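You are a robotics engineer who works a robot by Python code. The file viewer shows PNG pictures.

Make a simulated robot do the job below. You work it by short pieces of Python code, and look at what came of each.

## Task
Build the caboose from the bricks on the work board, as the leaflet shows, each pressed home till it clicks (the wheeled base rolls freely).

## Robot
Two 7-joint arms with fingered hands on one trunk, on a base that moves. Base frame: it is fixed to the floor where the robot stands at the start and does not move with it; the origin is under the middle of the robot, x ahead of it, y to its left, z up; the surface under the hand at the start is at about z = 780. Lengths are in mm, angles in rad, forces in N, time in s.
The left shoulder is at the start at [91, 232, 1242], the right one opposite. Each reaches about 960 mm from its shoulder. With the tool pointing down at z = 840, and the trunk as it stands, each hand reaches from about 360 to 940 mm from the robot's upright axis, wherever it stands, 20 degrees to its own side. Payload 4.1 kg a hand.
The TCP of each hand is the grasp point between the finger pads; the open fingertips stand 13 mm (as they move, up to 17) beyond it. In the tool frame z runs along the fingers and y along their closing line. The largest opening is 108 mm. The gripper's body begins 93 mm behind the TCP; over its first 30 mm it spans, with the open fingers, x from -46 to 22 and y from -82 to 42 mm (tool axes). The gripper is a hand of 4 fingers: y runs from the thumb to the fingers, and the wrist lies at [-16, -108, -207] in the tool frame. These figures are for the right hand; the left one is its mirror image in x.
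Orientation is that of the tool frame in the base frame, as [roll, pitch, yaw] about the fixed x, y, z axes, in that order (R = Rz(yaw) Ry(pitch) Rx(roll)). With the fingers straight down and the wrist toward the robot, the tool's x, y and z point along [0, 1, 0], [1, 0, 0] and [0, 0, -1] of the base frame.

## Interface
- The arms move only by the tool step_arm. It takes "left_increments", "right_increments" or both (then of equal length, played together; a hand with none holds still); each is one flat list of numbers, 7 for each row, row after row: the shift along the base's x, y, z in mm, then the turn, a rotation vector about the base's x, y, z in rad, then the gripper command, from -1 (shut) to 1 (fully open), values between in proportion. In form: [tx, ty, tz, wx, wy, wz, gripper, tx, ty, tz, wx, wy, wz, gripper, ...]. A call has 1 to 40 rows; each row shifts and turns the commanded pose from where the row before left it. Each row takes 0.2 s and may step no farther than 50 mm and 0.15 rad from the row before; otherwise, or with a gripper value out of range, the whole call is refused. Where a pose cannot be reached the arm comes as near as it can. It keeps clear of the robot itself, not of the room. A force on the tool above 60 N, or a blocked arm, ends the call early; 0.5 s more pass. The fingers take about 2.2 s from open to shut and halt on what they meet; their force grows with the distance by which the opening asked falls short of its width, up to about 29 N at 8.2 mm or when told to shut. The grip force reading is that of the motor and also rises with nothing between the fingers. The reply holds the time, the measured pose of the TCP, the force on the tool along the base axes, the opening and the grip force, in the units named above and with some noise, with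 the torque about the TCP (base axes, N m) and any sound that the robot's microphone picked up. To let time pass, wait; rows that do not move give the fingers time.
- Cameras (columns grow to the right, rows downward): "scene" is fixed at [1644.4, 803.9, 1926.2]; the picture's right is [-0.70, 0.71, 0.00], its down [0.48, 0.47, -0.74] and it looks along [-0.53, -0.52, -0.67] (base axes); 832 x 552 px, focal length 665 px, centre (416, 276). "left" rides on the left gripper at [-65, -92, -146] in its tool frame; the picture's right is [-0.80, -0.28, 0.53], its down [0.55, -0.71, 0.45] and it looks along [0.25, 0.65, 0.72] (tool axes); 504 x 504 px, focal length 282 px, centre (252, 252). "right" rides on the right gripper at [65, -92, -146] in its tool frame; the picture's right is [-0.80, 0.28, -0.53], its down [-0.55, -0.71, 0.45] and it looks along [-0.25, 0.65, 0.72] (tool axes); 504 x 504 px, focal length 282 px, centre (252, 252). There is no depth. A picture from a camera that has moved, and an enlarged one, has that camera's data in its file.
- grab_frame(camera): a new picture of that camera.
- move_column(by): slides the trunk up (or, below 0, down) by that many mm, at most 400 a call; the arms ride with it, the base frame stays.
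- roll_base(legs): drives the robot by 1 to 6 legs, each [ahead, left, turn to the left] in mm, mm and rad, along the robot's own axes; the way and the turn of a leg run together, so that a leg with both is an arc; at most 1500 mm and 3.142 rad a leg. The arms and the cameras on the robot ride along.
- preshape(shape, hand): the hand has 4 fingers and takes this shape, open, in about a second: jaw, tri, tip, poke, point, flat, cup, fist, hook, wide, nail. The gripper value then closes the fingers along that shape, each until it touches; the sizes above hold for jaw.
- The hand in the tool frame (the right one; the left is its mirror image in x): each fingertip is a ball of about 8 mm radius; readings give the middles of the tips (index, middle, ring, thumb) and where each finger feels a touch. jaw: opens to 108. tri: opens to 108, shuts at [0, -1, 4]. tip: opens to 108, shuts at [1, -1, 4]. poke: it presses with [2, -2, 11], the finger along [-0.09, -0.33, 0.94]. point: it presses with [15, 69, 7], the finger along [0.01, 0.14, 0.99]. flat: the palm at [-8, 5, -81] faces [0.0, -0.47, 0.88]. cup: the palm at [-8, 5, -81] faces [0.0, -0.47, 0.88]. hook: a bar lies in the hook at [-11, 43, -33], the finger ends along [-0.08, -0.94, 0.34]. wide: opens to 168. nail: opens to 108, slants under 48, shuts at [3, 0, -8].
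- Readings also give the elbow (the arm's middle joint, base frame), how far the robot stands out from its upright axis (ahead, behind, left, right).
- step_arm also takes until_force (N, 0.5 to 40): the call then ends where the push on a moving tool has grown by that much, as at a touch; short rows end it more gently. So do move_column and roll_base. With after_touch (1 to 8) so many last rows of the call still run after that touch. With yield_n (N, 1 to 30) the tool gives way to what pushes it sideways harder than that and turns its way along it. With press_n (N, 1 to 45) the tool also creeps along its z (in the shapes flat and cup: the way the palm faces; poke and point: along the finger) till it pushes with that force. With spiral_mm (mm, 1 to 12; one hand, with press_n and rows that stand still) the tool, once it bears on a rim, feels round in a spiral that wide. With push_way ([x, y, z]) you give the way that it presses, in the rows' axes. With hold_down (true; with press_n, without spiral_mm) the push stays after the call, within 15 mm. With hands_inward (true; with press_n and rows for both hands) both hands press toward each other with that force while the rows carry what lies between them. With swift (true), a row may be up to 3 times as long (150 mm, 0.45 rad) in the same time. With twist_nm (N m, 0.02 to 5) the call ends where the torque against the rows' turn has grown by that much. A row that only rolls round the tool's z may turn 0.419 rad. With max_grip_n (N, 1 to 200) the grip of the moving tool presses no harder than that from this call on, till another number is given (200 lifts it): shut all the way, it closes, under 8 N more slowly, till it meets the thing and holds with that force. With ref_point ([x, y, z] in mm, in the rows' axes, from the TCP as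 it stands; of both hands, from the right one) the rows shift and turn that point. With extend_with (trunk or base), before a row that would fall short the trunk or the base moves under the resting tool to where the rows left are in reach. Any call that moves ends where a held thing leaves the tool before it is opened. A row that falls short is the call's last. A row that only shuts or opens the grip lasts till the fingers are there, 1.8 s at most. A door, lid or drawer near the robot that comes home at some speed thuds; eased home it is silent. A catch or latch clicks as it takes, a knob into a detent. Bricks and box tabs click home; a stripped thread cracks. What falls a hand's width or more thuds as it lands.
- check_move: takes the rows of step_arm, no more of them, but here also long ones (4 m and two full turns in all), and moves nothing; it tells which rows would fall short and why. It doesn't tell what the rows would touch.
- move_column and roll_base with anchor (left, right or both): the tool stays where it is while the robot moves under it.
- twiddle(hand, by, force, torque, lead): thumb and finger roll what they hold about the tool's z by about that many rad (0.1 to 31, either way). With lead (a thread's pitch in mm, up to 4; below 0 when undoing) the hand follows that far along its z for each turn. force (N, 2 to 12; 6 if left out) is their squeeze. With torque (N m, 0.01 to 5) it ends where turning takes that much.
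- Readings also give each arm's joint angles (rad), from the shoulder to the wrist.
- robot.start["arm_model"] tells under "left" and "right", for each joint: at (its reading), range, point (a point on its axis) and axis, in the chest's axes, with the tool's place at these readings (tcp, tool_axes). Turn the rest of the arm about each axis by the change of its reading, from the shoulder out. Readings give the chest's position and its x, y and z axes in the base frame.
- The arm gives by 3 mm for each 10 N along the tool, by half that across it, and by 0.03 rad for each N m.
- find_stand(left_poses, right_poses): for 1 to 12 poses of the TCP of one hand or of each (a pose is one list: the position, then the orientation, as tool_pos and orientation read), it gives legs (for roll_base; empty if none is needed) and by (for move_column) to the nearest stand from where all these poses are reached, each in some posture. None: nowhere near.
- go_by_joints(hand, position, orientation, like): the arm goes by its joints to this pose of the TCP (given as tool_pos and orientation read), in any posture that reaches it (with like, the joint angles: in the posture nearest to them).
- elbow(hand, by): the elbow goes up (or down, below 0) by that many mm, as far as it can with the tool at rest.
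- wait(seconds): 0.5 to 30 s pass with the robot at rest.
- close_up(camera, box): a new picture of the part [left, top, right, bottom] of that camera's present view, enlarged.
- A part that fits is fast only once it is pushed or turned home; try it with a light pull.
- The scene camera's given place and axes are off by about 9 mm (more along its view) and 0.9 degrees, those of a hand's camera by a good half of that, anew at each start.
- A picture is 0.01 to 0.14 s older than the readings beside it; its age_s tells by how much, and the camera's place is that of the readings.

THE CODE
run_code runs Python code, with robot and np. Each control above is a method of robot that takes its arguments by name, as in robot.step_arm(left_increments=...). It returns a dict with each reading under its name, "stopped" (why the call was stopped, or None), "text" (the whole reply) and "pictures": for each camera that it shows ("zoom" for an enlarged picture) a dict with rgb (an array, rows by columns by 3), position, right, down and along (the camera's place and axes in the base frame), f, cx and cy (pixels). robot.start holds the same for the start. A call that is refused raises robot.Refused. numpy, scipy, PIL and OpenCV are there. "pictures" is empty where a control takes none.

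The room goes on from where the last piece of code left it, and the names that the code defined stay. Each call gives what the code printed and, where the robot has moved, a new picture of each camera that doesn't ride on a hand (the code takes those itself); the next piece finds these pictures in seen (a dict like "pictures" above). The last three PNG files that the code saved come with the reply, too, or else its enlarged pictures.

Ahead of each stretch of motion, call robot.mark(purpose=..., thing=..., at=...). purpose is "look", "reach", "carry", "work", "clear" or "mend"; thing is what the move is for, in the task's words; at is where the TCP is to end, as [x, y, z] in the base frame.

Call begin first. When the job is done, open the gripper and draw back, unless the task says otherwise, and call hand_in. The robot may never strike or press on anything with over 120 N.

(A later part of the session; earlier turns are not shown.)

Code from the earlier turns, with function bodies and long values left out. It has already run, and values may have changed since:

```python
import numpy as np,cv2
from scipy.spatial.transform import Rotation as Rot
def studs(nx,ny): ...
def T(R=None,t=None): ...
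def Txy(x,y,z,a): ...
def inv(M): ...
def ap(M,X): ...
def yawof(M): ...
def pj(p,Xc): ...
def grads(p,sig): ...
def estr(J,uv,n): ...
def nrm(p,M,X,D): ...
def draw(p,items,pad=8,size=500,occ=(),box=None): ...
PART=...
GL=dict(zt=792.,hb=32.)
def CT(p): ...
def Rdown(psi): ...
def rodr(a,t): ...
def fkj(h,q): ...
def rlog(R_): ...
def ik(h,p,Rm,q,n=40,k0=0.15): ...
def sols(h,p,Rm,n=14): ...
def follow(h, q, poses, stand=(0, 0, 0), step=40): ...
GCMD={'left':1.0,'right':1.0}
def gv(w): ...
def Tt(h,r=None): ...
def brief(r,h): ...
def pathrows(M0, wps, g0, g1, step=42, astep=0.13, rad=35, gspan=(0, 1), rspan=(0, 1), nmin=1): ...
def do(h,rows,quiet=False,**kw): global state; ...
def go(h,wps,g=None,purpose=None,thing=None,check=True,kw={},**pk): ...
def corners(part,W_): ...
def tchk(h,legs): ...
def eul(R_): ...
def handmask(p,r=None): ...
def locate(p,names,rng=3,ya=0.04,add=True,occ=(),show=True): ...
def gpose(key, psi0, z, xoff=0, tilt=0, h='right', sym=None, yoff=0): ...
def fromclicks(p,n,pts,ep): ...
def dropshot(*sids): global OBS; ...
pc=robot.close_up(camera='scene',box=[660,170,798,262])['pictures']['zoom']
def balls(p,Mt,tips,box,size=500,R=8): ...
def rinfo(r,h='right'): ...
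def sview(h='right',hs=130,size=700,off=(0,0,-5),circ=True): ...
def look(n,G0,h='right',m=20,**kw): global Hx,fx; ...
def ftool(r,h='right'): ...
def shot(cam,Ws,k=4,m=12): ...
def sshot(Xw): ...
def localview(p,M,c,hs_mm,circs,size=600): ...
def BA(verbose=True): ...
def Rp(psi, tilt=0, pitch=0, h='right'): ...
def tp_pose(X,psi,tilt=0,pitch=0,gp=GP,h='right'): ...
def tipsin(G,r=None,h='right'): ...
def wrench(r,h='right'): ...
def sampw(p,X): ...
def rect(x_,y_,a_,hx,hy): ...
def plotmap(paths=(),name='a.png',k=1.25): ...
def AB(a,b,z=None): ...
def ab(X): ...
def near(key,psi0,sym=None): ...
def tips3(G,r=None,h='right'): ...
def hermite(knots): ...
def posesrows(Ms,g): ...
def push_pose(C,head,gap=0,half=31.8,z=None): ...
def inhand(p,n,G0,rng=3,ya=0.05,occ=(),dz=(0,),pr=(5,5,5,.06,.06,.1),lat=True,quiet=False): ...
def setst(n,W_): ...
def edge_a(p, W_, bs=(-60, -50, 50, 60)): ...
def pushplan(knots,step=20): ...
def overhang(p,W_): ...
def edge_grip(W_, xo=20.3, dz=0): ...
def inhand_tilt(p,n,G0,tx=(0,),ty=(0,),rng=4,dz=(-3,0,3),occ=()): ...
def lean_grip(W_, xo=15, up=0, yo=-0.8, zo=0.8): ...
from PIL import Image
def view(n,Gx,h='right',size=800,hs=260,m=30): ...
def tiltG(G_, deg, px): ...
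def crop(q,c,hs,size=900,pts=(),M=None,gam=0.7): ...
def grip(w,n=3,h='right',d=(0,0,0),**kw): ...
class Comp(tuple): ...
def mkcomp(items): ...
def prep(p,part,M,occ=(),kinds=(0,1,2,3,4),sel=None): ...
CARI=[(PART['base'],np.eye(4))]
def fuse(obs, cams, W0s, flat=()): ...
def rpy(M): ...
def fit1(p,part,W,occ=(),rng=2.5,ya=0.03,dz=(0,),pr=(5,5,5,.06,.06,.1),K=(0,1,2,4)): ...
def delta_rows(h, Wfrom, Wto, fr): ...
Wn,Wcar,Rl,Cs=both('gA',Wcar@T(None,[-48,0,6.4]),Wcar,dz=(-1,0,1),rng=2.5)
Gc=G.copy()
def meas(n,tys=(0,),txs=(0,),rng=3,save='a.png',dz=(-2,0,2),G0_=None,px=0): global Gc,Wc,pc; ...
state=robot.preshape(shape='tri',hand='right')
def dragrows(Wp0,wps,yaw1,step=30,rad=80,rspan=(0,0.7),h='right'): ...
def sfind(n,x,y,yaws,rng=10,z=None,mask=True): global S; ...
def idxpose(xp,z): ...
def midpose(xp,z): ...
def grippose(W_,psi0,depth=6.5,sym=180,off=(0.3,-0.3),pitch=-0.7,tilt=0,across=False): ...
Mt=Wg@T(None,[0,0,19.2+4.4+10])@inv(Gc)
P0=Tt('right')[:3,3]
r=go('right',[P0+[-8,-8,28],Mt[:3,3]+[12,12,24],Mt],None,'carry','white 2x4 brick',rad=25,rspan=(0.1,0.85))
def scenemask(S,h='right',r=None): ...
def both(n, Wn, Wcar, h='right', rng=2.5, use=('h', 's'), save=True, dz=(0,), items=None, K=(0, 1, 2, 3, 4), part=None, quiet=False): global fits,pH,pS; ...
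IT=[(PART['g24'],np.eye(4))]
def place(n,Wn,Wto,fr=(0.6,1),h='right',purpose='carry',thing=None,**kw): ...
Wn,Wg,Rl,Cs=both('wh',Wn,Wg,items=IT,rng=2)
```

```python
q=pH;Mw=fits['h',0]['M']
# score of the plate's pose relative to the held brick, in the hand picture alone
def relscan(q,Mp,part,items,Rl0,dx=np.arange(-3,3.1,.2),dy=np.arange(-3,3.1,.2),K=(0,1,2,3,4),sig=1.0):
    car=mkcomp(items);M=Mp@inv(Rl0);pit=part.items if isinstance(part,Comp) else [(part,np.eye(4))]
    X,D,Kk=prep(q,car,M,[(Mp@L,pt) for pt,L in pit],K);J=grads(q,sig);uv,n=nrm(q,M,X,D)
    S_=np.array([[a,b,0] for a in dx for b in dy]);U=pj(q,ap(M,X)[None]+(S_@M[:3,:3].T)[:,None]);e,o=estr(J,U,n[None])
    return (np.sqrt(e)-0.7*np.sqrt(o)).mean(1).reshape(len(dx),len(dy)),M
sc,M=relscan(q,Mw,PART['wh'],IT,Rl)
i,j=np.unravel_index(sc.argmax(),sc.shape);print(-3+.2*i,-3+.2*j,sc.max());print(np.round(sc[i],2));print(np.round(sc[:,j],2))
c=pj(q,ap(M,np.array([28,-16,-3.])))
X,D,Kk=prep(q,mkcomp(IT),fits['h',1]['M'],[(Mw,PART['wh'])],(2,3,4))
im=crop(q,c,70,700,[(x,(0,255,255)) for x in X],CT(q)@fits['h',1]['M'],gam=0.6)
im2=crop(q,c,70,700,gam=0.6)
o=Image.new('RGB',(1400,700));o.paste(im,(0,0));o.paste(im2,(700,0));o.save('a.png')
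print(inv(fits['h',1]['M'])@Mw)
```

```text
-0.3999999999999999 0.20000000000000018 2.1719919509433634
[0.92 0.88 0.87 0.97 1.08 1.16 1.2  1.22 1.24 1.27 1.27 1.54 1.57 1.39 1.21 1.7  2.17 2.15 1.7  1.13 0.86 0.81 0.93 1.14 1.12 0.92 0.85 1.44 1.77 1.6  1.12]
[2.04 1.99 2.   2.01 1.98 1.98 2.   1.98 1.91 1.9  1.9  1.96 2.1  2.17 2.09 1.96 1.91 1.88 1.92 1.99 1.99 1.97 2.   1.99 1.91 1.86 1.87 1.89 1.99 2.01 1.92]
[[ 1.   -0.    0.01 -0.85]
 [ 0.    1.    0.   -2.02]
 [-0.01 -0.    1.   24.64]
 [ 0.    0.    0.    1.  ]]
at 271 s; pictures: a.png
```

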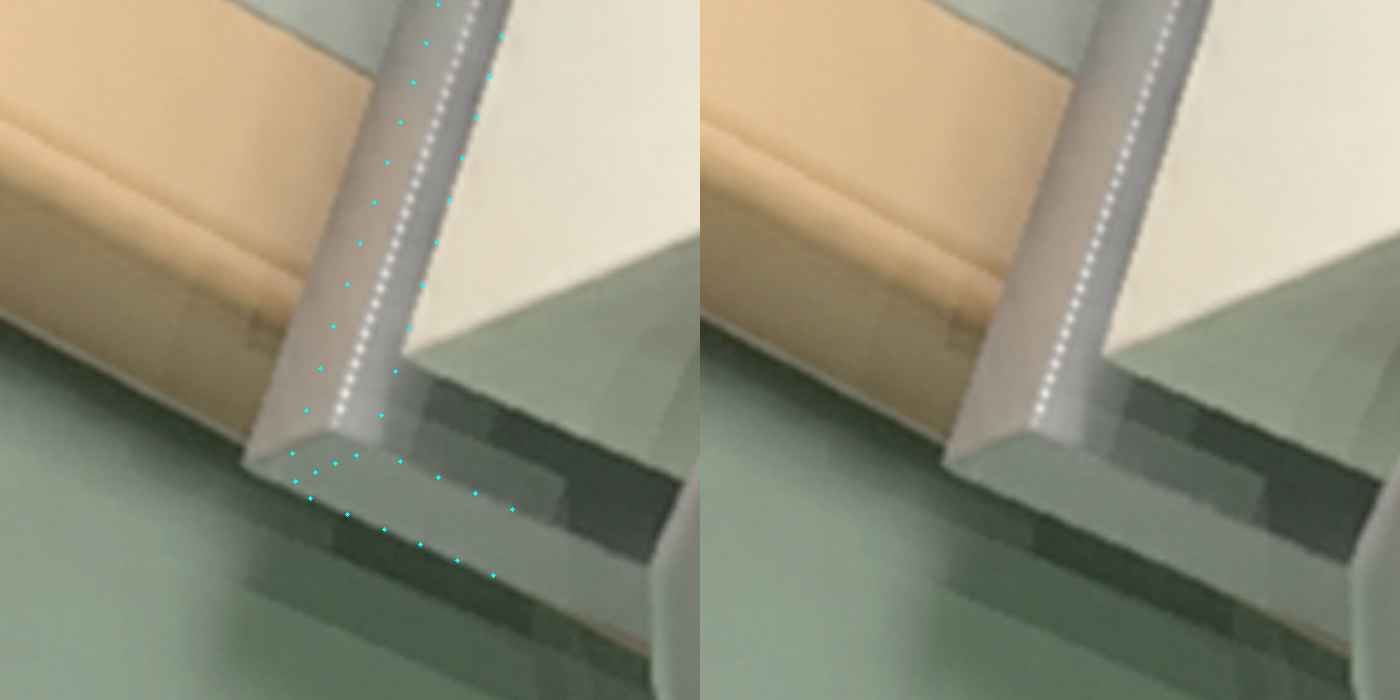

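```python
if '_grads0' not in globals(): _grads0=grads
def grads(p,sig):
    J=_grads0(p,sig)
    if p.get('gmask') is None:return J
    k=int(2*np.ceil(1.3*max(1,round(sig*2)/2)+1.5)+1);m=cv2.dilate(p['gmask'],cv2.getStructuringElement(cv2.MORPH_ELLIPSE,(k,k)))
    return J*(1-m[...,None])
def blank(q,pit,M):
    q2=dict(q);m=np.zeros(q['rgb'].shape[:2],np.uint8)
    for pt,L in pit:
        hx,hy=pt[0]*8,pt[1]*8
        if len(pt)>3 and pt[3]: C=np.array([[7.8*np.cos(a),7.8*np.sin(a),z] for a in np.linspace(0,6.28,16) for z in(0,-pt[2])])
        else: C=np.array([[a*hx,b*hy,z] for a in(-1,1) for b in(-1,1) for z in(0,-pt[2])])
        cv2.fillConvexPoly(m,cv2.convexHull(np.round(pj(q,ap(M@L,C))-.5).astype(np.int32)),1)
        for s_ in studs(pt[0],pt[1]):
            C=np.array([s_+[4.7*np.cos(a),4.7*np.sin(a),z] for a in np.linspace(0,6.28,12) for z in(0,4.4)])
            cv2.fillConvexPoly(m,cv2.convexHull(np.round(pj(q,ap(M@L,C))-.5).astype(np.int32)),1)
    q2['gmask']=m;q2['mask']=np.maximum(cv2.dilate(m,np.ones((5,5),np.uint8)),q['mask']) if q.get('mask') is not None else m
    return q2
def both(n,Wn,Wcar,h='right',rng=2.5,use=('h','s'),save=True,dz=(0,),items=None,K=(0,1,2,3,4),part=None,quiet=False,rngc=None):
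    global pH,pS,fits
    items=items or CARI;car=mkcomp(items);part=part or PART[n];obs=[];cams=[];fits={}
    pit=part.items if isinstance(part,Comp) else [(part,np.eye(4))]
    occC=[(Wcar@L,pt) for pt,L in items];occP=[(Wn@L,pt) for pt,L in pit]
    for c in use:
        if c=='h':
            q=shot(h,[corners(pt,Wn@L) for pt,L in pit]+[corners(pt,Wcar@L) for pt,L in items],m=10);handmask(q);pH=q;sg=[.8,.8,.8,.004,.004,.004]
        else:
            q=sshot((Wn[:3,3]+Wcar[:3,3])/2);q['refdepth']=ap(inv(CT(q)),Wn[:3,3])[2]+8;scenemask(q,h);pS=q;sg=[1.,1.,1.,.003,.003,.003]
        cams.append((CT(q),sg,T(None,Wn[:3,3])));qq=q
        for b,(pt,W_,oc) in enumerate(((part,Wn,occC),(car,Wcar,occP))):
            try:f=fit1(qq,pt,W_,oc,rng if b==0 else rngc or rng,dz=dz if b==0 else (0,),K=K if (b==0 or items[0][0][2]!=12) else (0,1,2,4),pr=(5,5,5,.06,.06,.1) if b==0 else (4,4,1.5,.01,.01,.06))
            except Exception as e:f=None
            if f is None:print(c,b,'no fit');continue
            if b==0:qq=blank(q,pit,f['M'])
            d=inv(W_)@CT(q)@f['M'];fits[c,b]=f
            if not quiet:print(c,'part' if b==0 else 'car ','n',f['n'],'inl',round(f['inl'],2),'d',np.round(d[:3,3],1),np.round(rpy(d),1))
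            if f['inl']>0.38 and f['n']>40:obs.append((len(cams)-1,b,f))
    Ws,Cs,s=fuse(obs,cams,[Wn,Wcar],flat=(1,));Rl=inv(Ws[1])@Ws[0]
    C=np.linalg.inv(s.jac.T@s.jac);A=np.zeros((3,len(s.x)));A[:,:3]=Rl[:3,:3];A[:,6:9]=-np.eye(3);A[0,11]=Rl[1,3];A[1,11]=-Rl[0,3];sd=np.sqrt(np.diag(A@C@A.T))
    print('part in car',np.round(Rl[:3,3],2),'+-',np.round(sd,2),'rpy',np.round(rpy(Rl),2),'cost',round(s.cost,1),'car',np.round(Ws[1][:3,3],1),round(np.degrees(yawof(Ws[1])),2))
    if save:
        ims=[draw(pH if c=='h' else pS,[(mkcomp(items+[(pt,Rl@L) for pt,L in pit]),inv(C)@Ws[1])],pad=6,size=750) for c,C in zip(use,Cs)]
        o=Image.new('RGB',(750*len(ims),750));[o.paste(im,(750*i,0)) for i,im in enumerate(ims)];o.save('a.png')
    return Ws[0],Ws[1],Rl,Cs
Wn,Wg,Rl,Cs=both('wh',Wn,Wg,items=IT,rng=2.5)
```

```text
h part n 283 inl 0.92 d [ 0.5 -0.2 -0.4] [ 0.2 -0.1 -0.1]
h car  n 117 inl 0.91 d [ 0.2 -1.  -0.2] [-0.2 -0.2 -0.3]
s part n 443 inl 0.66 d [ 2.3  2.7 -2.6] [ 0.6 -0.1 -0. ]
s car  n 148 inl 0.72 d [-0.3 -0.8  0.1] [-0.1 -0.1 -0.2]
part in car [-0.94 -0.92 24.72] +- [0.21 0.19 0.25] rpy [-0.05  0.53  0.4 ] cost 0.4 car [ 420.7 -283.8  797.8] 174.29
at 271 s; pictures: a.png
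```

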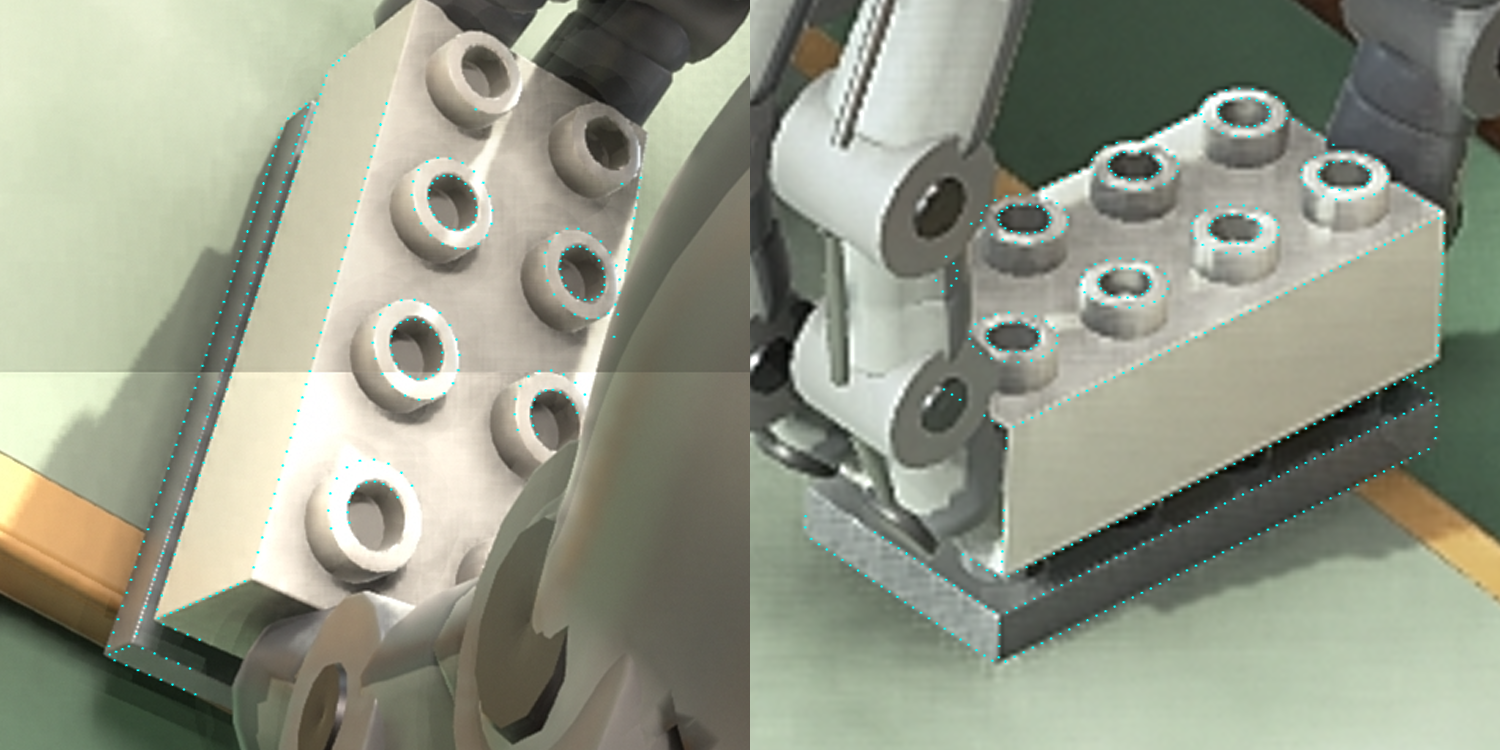

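```python
def settle(Wn,Wto,down,h='right',**kw):
    # first in line at the present height, then straight down
    W1=Wto.copy();W1[2,3]=Wn[2,3];rows,M1=delta_rows(h,Wn,W1,[1.0]);dz=Wto[2,3]-down-Wn[2,3];n=int(np.ceil(abs(dz)/2.2))
    rows+=[[0,0,dz/n,0,0,0,GCMD[h]]]*n;M0=Tt(h);r=do(h,rows,**kw);rinfo(r,h);return Tt(h)@inv(M0)@Wn
Wn=settle(Wn,Wg@T(None,[0,0,23.6]),2.0)
Wn,Wg,Rl,Cs=both('wh',Wn,Wg,items=IT,rng=2,dz=(-1,0,1,2))
```

```text
t=271.5 right pos [ 422.1 -282.   818.3] ori [3.13, 0.02, 1.377] F [-0.6, 0.0, -0.1] Tq [0.01, -0.01, 0.02] w 54.6 gf 0.6 | stop: None []
['right_fingertips: [[10.3, 34.9, 5.1], [-9.1, 35.1, 4.8], [-27.1, -7.2, -61.6], [-3.5, -35.9, 2.6]]', 'right_touch: [[8.3, 31.4, 5.3], [-9.3, 32.9, 5.4], -, [-3.1, -32.1, 3.0]]']
h part n 281 inl 0.94 d [-0.2 -0.1  0.4] [-1.5  0.2  0.1]
h car  n 120 inl 0.58 d [-0.  -0.3  0.2] [-0.  -0.1  1.6]
s part n 385 inl 0.66 d [ 0.5  2.  -1.3] [-1.6  0.1 -0. ]
s car  n 142 inl 0.61 d [-0.7  0.5 -0. ] [ 0.  -0.1  0.1]
part in car [ 0.13  1.13 22.52] +- [0.22 0.21 0.26] rpy [-1.38 -0.02 -1.24] cost 2.8 car [ 421.  -283.9  797.8] 175.29
at 272 s; pictures: scene, a.png
```

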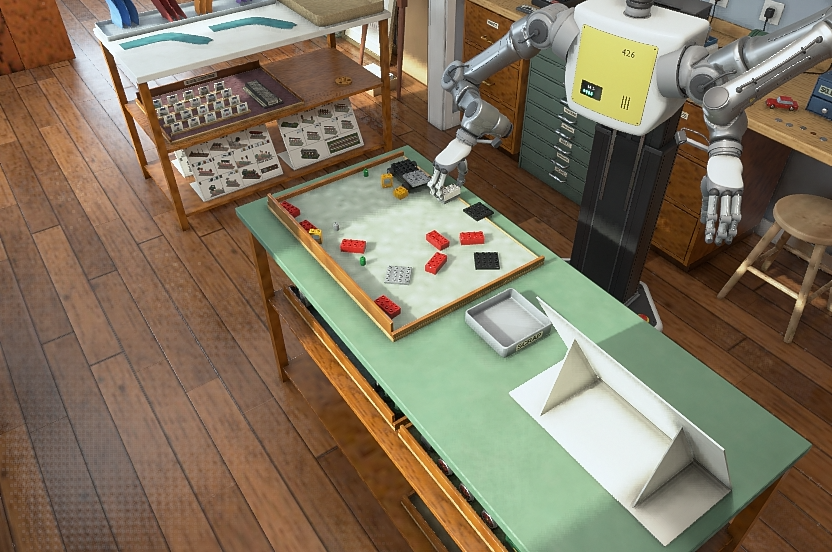

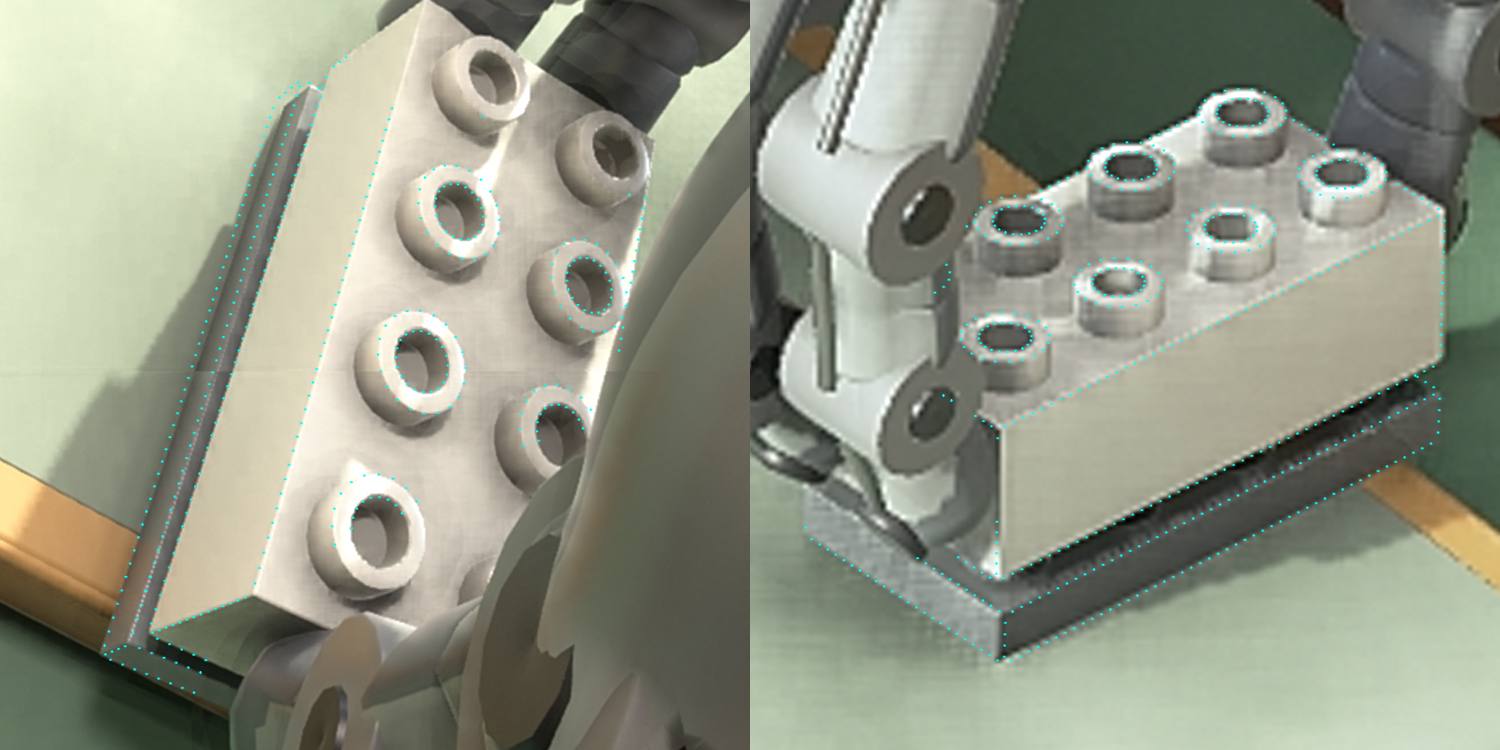

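```python
g=GCMD['right']
robot.mark(purpose='work',thing='white 2x4 brick',at=[float(v) for v in Tt('right')[:3,3]-[0,0,4]])
M0=Tt('right');r=do('right',[[0,0,-2.5,0,0,0,g]]*3);rinfo(r);wrench(r)
Wn,Wg,Rl,Cs=both('wh',Wg@T(None,[0,0,20.5]),Wg,items=IT,rng=2,dz=(-1,0,1,2))
print(ap(inv(Wn)@Tt('right'),np.array(state['right_fingertips']))[[0,1,3]])
```

```text
t=272.6 right pos [ 421.5 -280.6  813.4] ori [3.128, 0.02, 1.379] F [-0.4, 1.0, 6.5] Tq [-0.07, 0.06, 0.02] w 55.9 gf 2.3 | stop: None []
['right_fingertips: [[9.4, 33.6, 3.1], [-9.9, 36.5, 3.8], [-27.4, -6.6, -65.9], [-3.0, -36.1, 2.7]]', 'right_touch: [[9.9, 30.7, 4.5], -, -, -]']
   Fz 6.5 bearing point along y -7.0 along x -12.0
h part n 230 inl 0.93 d [1.3 1.9 1.6] [-3.5  0.8 -0.4]
h car  n 67 inl 0.93 d [1.  0.7 0.4] [ 0.   0.  -0.3]
s part n 412 inl 0.62 d [ 2.3  4.4 -1.3] [-3.6  0.7 -0.7]
s car  n 134 inl 0.72 d [0.  0.8 0.1] [-0.3 -0.1 -0.6]
part in car [ 0.07  1.3  21.3 ] +- [0.21 0.18 0.26] rpy [-3.54  0.87 -0.03] cost 0.9 car [ 420.2 -284.7  797.8] 174.89
[[-35.29 -10.81  -9.77]
 [-36.21   8.68  -8.86]
 [ 35.3   -5.63  -8.59]]
at 273 s; pictures: scene, a.png
```

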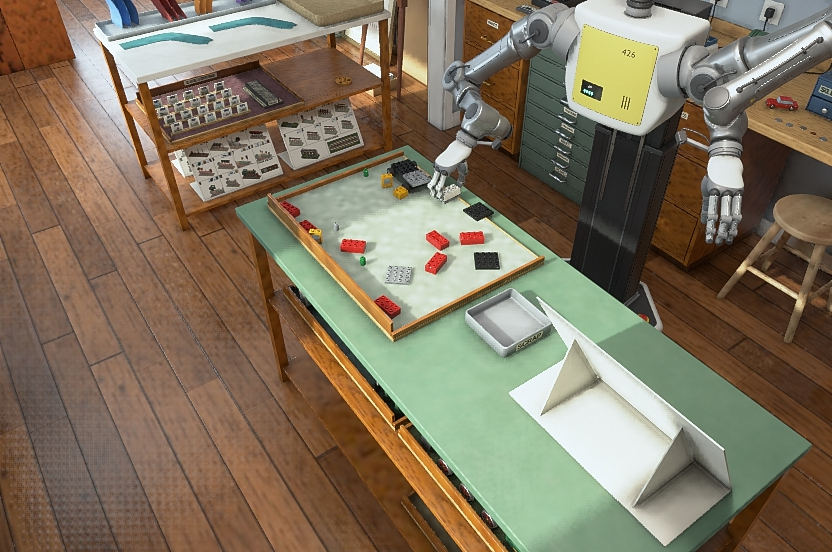

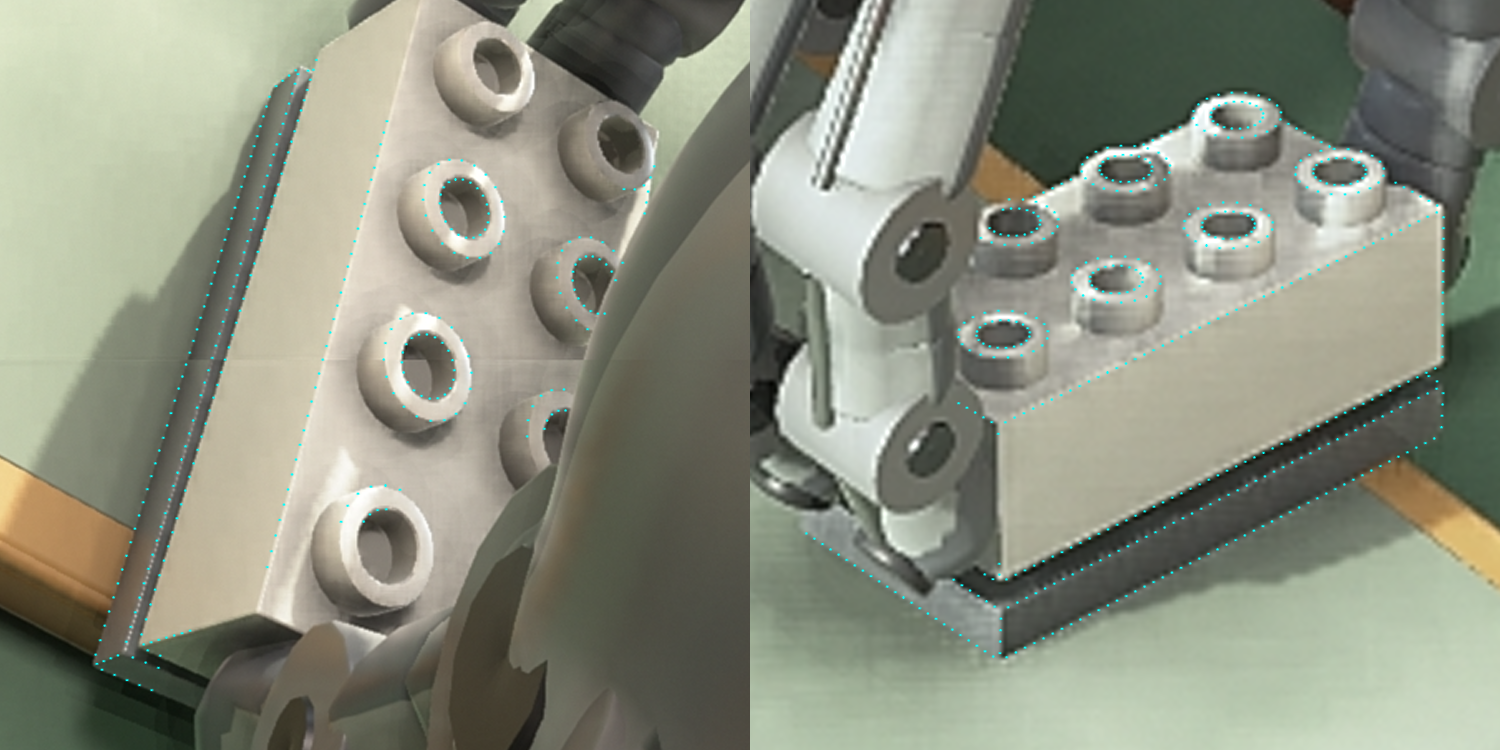

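```python
def presspose(Wtop,psi0,dz=0,yo=3.0,xo=0,pitch=0,roll=0,sym=180,across=False):
    a=np.degrees(yawof(Wtop))+(90 if across else 0);psi=a+np.round((psi0-a)/sym)*sym;R_=Rp(psi,roll,pitch)
    X=Wtop[:3,3]+Rdown(psi)@[xo,yo,0]+[0,0,18.2+dz];return T(R_,X)
def overtop(Mh,wopen,wpress,rise_to,thing,h='right',slack=0):
    # let go, rise, bring the tips together over the part
    robot.mark(purpose='work',thing=thing,at=[float(v) for v in Mh[:3,3]])
    do(h,[[0,0,slack,0,0,0,gv(wopen)]] if slack<0.1 else [[0,0,slack,0,0,0,GCMD[h]],[0,0,0,0,0,0,gv(wopen)]],quiet=True,max_grip_n=200)
    P0=Tt(h)[:3,3];M0=Tt(h);rv=Rot.from_matrix(Mh[:3,:3]@M0[:3,:3].T).as_rotvec();d=Mh[:3,3]-P0;up=rise_to-P0[2]
    rows=[[0,0,up*.4,0,0,0,gv(wopen)],[0,0,up*.45,0,0,0,gv(wopen)],[d[0]*.4,d[1]*.4,up*.15]+list(rv*.4)+[gv(wpress)],[d[0]*.4,d[1]*.4,0]+list(rv*.4)+[gv(wpress)],[d[0]*.2,d[1]*.2,d[2]-up]+list(rv*.2)+[gv(wpress)],[0,0,0,0,0,0,gv(wpress)]]
    r=do(h,rows);rinfo(r,h);print('   err',Tt(h)[:3,3]-Mh[:3,3]);return r
Wtop=Wg@T(None,[0,0,21.3]);Mh=presspose(Wtop,-10,dz=2.5)
overtop(Mh,70,27,Mh[2,3]+1,'white 2x4 brick',slack=2.0)
Wn,Wg,Rl,Cs=both('wh',Wn,Wg,items=IT,rng=2,dz=(-1,0,1))
print(ap(inv(Wn)@Tt('right'),np.array(state['right_fingertips']))[[0,1,3]])
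```

```text
t=275.8 right pos [ 423.3 -285.5  841.3] ori [-3.142, 0.004, 1.478] F [-0.8, 0.1, 0.4] Tq [-0.02, 0.0, 0.0] w 28.5 gf 7.3 | stop: None []
['right_fingertips: [[9.1, 19.3, 3.3], [-9.7, 18.9, 3.4], [-26.9, -8.8, -61.2], [0.3, -17.5, 2.5]]']
   err [ 0.13 -0.52  1.53]
h part n 285 inl 0.87 d [ 0.1  1.8 -1.1] [-1.4  0.2  1.1]
h car  n 117 inl 0.9 d [ 0.1  1.2 -0.4] [-0.1 -0.1  1. ]
s part n 404 inl 0.6 d [ 2.   3.9 -1.9] [-1.3  0.3  1.1]
s car  n 145 inl 0.61 d [ 0.2  1.4 -0. ] [ 0.  -0.2  1. ]
part in car [ 0.21  1.71 20.96] +- [0.16 0.18 0.25] rpy [-4.84  1.33  0.08] cost 0.4 car [ 420.  -285.9  797.8] 175.9
[[-23.46 -12.55  17.7 ]
 [-22.63   6.17  19.28]
 [ 13.5   -4.76  20.08]]
at 276 s; pictures: scene, a.png
```

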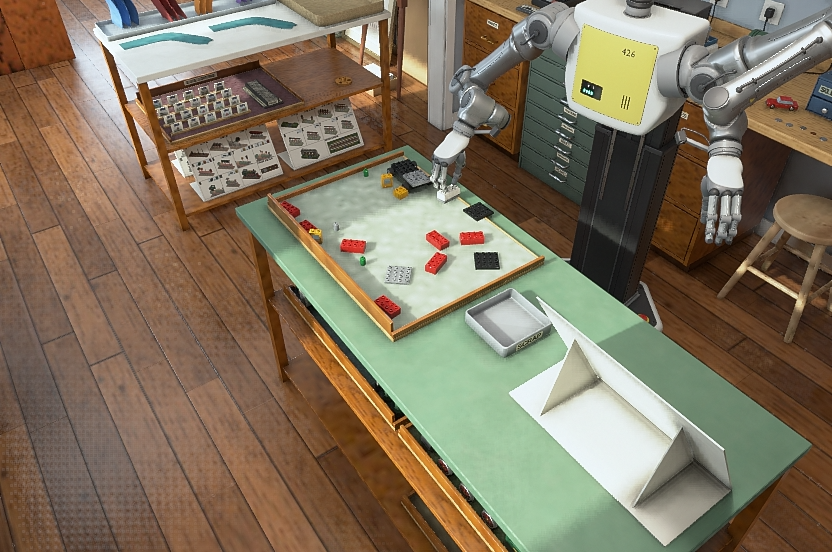

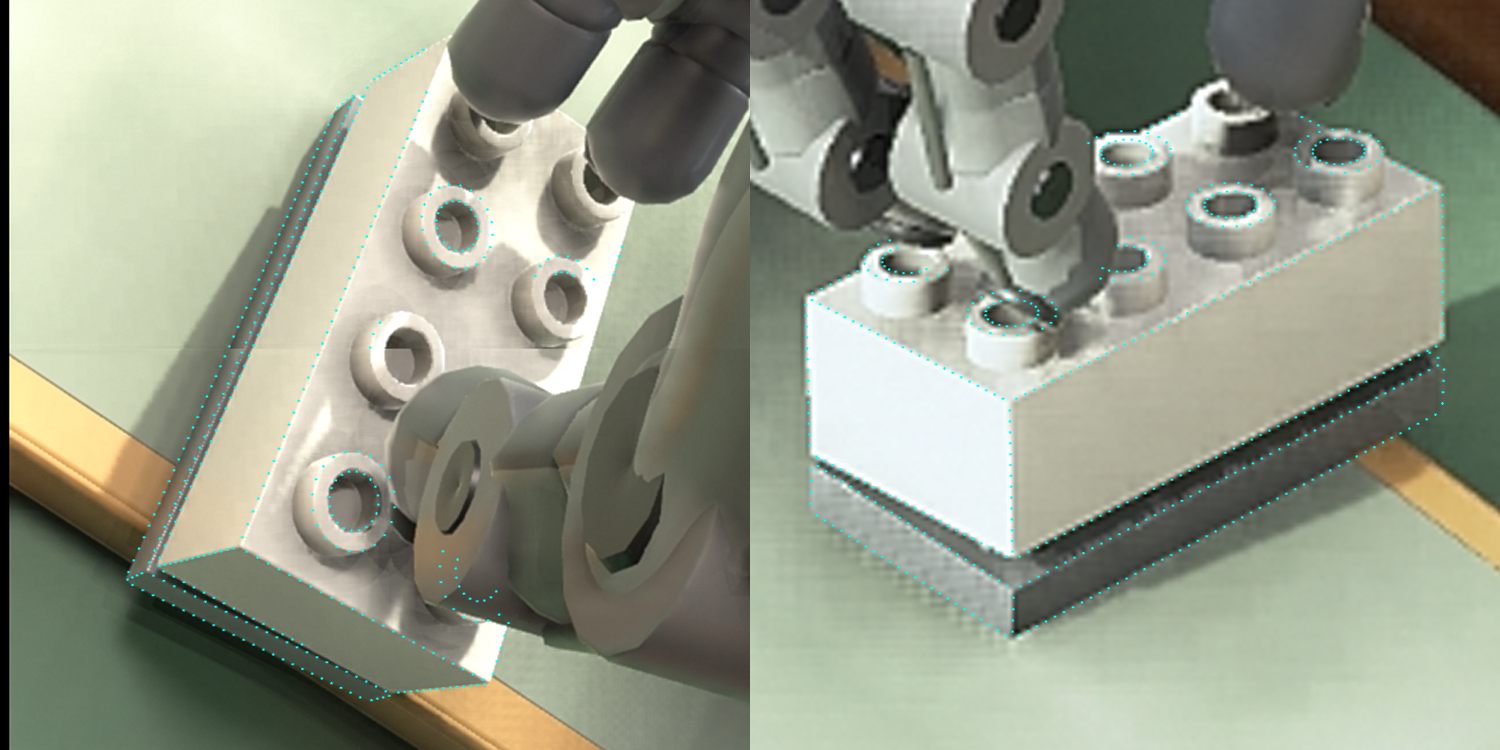

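```python
g=GCMD['right']
r=do('right',[[0,0,-2,0,0,0,g],[0,0,-4,0,0,0,g],[0,0,-5,0,0,0,g],[0,0,-4,0,0,0,g],[0,0,-2.5,0,0,0,g]]);rinfo(r);wrench(r)
Wn,Wg,Rl,Cs=both('wh',Wg@T(None,[0,0,19.5]),Wg,items=IT,rng=2,dz=(-1,0,1))
print(ap(inv(Wn)@Tt('right'),np.array(state['right_fingertips']))[[0,1,3]])
```

```text
t=277.1 right pos [ 422.8 -284.6  833.5] ori [3.136, -0.003, 1.487] F [0.3, -1.5, 24.0] Tq [0.02, 0.1, 0.02] w 28.6 gf 0.1 | stop: None ['heard: click']
['right_fingertips: [[10.1, 21.8, 4.2], [-9.0, 21.6, 4.2], [-27.5, -7.8, -60.2], [-1.5, -22.4, 3.3]]', 'right_touch: [[7.8, 22.3, 11.5], [-11.8, 18.2, 11.7], -, [0.6, -24.3, 11.1]]']
   Fz 24.0 bearing point along y -4.0 along x 0.0
h part n 283 inl 0.93 d [-1.2 -0.4  0.1] [ 0.5 -0.  -0.1]
h car  n 105 inl 0.77 d [ 0.5  0.5 -0.1] [-0.   0.1 -0.1]
s part n 354 inl 0.68 d [ 1.   1.4 -1.7] [0.3 0.3 0.3]
s car  n 79 inl 0.78 d [ 0.2  0.2 -0.1] [ 0.  -0.  -0.1]
part in car [-1.54 -1.16 20.2 ] +- [0.17 0.19 0.23] rpy [0.44 0.2  0.19] cost 0.6 car [ 419.5 -286.4  797.7] 175.81
[[-23.64 -10.59  11.49]
 [-23.17   8.5   11.29]
 [ 20.72   0.4   12.23]]
at 277 s; pictures: scene, a.png
```

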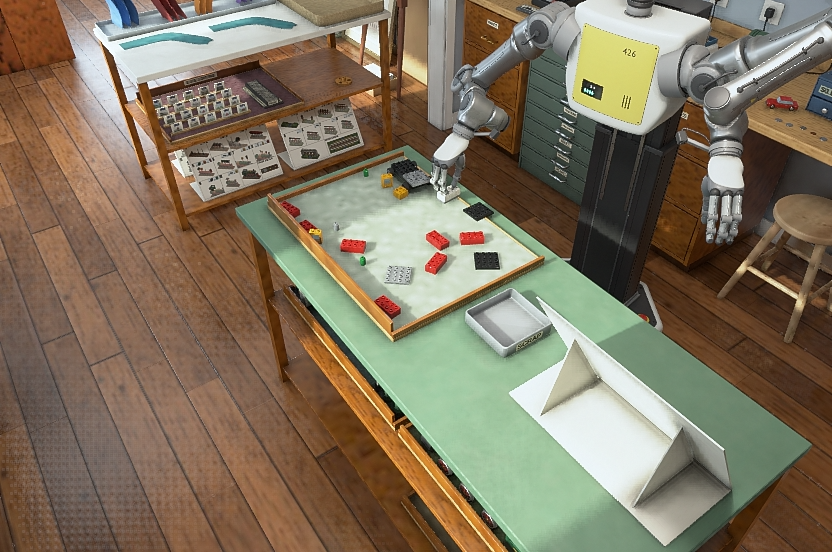

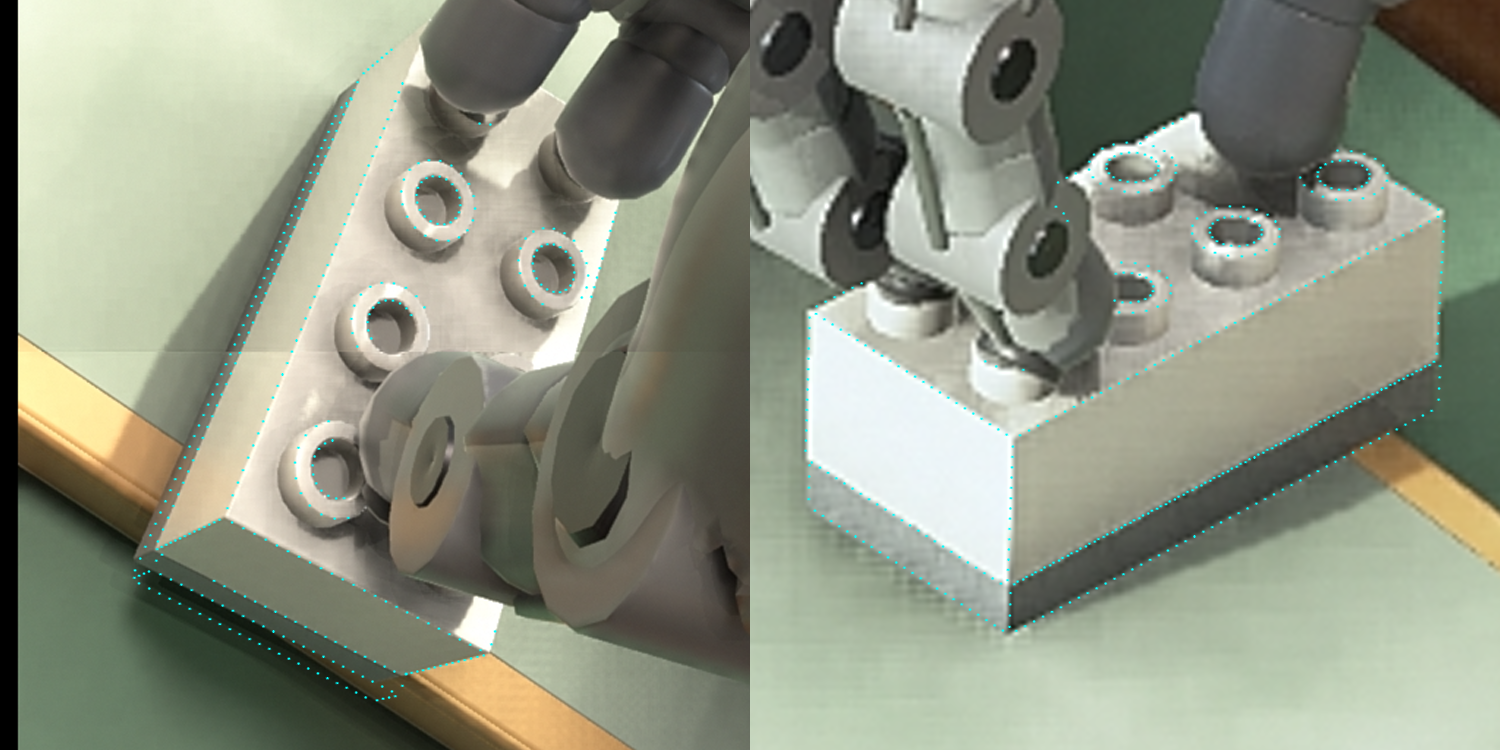

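```python
STK=mkcomp([(PART['wh'],np.eye(4)),(PART['g24'],T(None,[0,0,-19.2]))])
Ww=Txy(Wn[0,3],Wn[1,3],GL['zt']+25.6,yawof(Wn))
def grippose(W_,psi0,depth=8,sym=180,off=(-2.3,-0.2),pitch=-0.7,tilt=0,across=False,skew=-4):
    a=np.degrees(yawof(W_))+(90 if across else 0);psi=a+np.round((psi0-a)/sym)*sym+skew;R_=Rp(psi,tilt,pitch)
    X=W_[:3,3]-[0,0,depth]-R_@[off[0],off[1],3.8];return T(R_,X)
Mg=grippose(Ww,-10,8.5)
robot.mark(purpose='reach',thing='white brick with the grey 2x4 plate',at=[float(v) for v in Mg[:3,3]])
g=GCMD['right']
do('right',[[0,0,9,0,0,0,g],[0,0,5,0,0,0,gv(75)],[0,0,0,0,0,0,gv(75)]],max_grip_n=200)
r=go('right',[Mg],gv(74),nmin=3);rinfo(r)
meas('wh',G0_=inv(Tt('right'))@Ww,rng=3,dz=(0,))
```

```text
t=278.2 right pos [ 422.5 -283.6  838.1] ori [-3.14, -0.002, 1.487] F [0.7, 0.1, 0.0] Tq [-0.02, 0.0, 0.02] w 69.8 gf 0.0 | stop: None []
t=279.4 right pos [ 422.5 -284.4  810. ] ori [3.129, 0.002, 1.428] F [0.0, -0.6, -0.6] Tq [-0.02, 0.02, -0.03] w 74.8 gf 0.1 | stop: None []
   err [ 0.91 -1.29 -2.33] [-2.03 -0.09 -3.21] rows 3
['right_fingertips: [[9.5, 45.6, 4.9], [-8.7, 45.1, 3.4], [-27.5, -7.8, -60.2], [-5.7, -44.6, 2.0]]']
wh in tool [-2.26 -1.95 -5.51] world [ 419.43 -286.26  817.14] rpy deg [  0.35   0.15 175.91] n 327 inl 0.94
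tips in part [[-48.4, -8.4, -9.9], [-46.6, 9.7, -8.5], [42.7, 0.4, -7.9]]
at 279 s; pictures: scene, a.png
```

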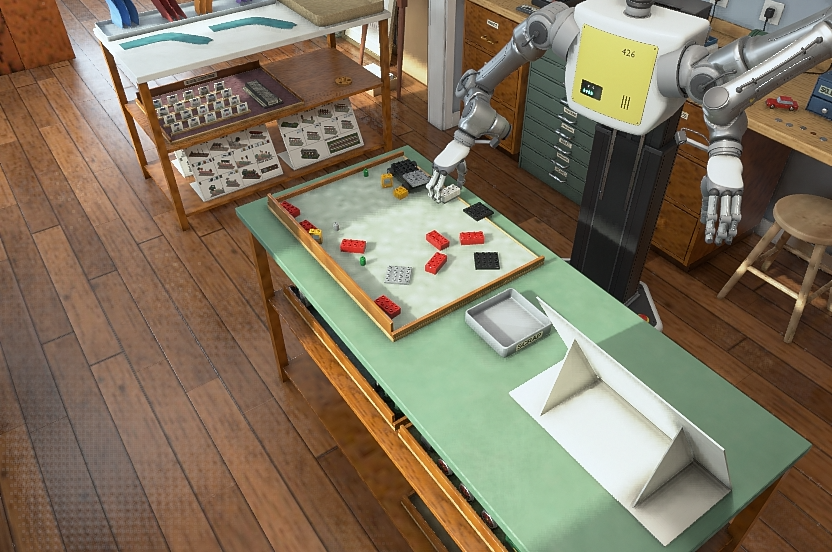

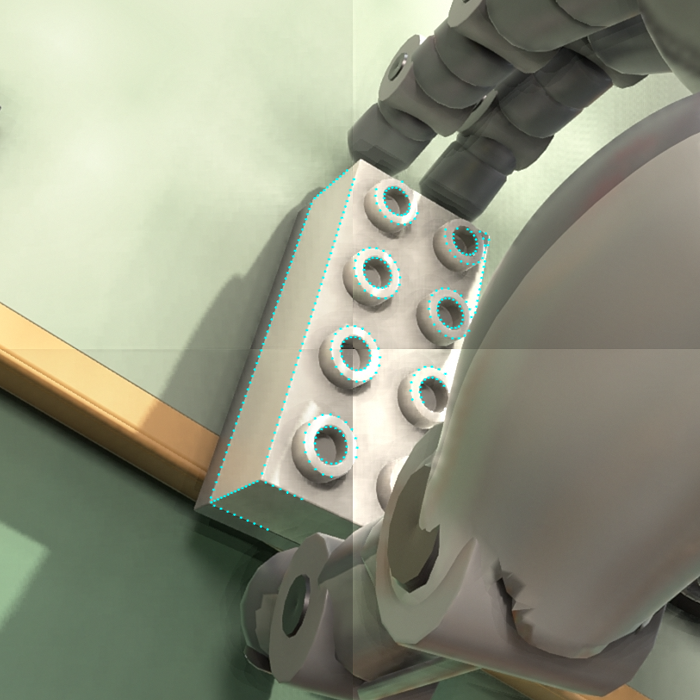

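```python
def closeon(w,shift=(0,0,0),h='right',mg=15,hold=2,lift=(3,8)):
    g=gv(w);d=Tt(h)[:3,:3]@np.array(shift,float)
    r=do(h,[list(d)+[0,0,0,g]]+[[0,0,0,0,0,0,g]]*hold+[[0,0,z,0,0,0,g] for z in lift],max_grip_n=mg);rinfo(r,h);return r
robot.mark(purpose='carry',thing='white brick with the grey 2x4 plate',at=[float(v) for v in ap(Wcar,[0,0,40])])
closeon(55,(0,-1.5,0))
meas('wh',G0_=T(None,[-0.5,1.5,0.8])@Gc,rng=3,dz=(-1,1,4,8,11),save='b.png')
assert Wc[2,3]>822
Mt=Wcar@Txy(1.5,0,25.6+4.4+9,-np.pi/2)@inv(Gc)
P0=Tt('right')[:3,3];print(P0,Mt[:3,3])
r=go('right',[P0*[1,1,0]+[0,0,872],Mt[:3,3]*[1,1,0]+[0,0,872],Mt],None,rad=18,step=36);rinfo(r)
Wn,Wcar,Rl,Cs=both('wh',Tt('right')@Gc,Wcar,part=STK,rng=2.5,rngc=4)
```

```text
t=280.9 right pos [ 420.9 -283.   821.3] ori [3.129, 0.002, 1.428] F [-0.6, -0.2, -0.5] Tq [-0.01, -0.01, -0.02] w 57.5 gf 12.4 | stop: None []
['right_fingertips: [[9.1, 36.7, 4.5], [-8.7, 37.0, 3.8], [-27.4, -6.8, -65.6], [-3.9, -37.2, 1.8]]', 'right_touch: [[9.0, 30.8, 4.0], [-10.1, 32.0, 4.5], -, [-3.1, -32.1, 3.0]]']
wh in tool [-2.25 -0.87 -5.99] world [ 420.09 -285.04  828.65] rpy deg [ -0.27   0.15 175.71] n 236 inl 0.96
tips in part [[-38.4, -8.8, -10.2], [-37.5, 9.0, -9.3], [36.3, -0.7, -8.2]]
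[ 420.9 -283.   821.3] [ 429.05 -431.6   856.68]
t=283.5 right pos [ 426.2 -434.6  856.7] ori [3.132, 0.009, 1.33] F [0.2, 0.1, 1.1] Tq [0.0, 0.0, 0.01] w 57.8 gf 9.3 | stop: None []
   err [-2.85 -3.    0.02] [-5.31  2.12 -0.46] rows 8
['right_fingertips: [[9.5, 35.7, 4.6], [-10.4, 36.8, 4.2], [-26.9, -3.6, -70.8], [-3.9, -37.2, 1.8]]', 'right_touch: [[8.5, 30.2, 3.9], [-10.2, 32.8, 4.0], -, [-3.7, -33.0, 3.8]]']
h part n 394 inl 0.98 d [-0.2 -1.7  0.3] [-0.8  0.3 -0.1]
h car  n 946 inl 0.26 d [ 0.5 -4.1  0.6] [ 0.   0.1 -0.8]
s part n 603 inl 0.67 d [ 3.3  4.7 -4.4] [-0.5 -0.  -0.2]
s car  n 1074 inl 0.14 d [-0.9 -2.1 -0.2] [ 0.6  0.6 -1.7]
part in car [ 3.5  -1.8  39.14] +- [5.06 5.06 0.88] rpy [ -0.4    0.09 -90.08] cost 0.4 car [ 427.9 -431.9  823.7] -99.98
at 283 s; pictures: scene, b.png, a.png
```

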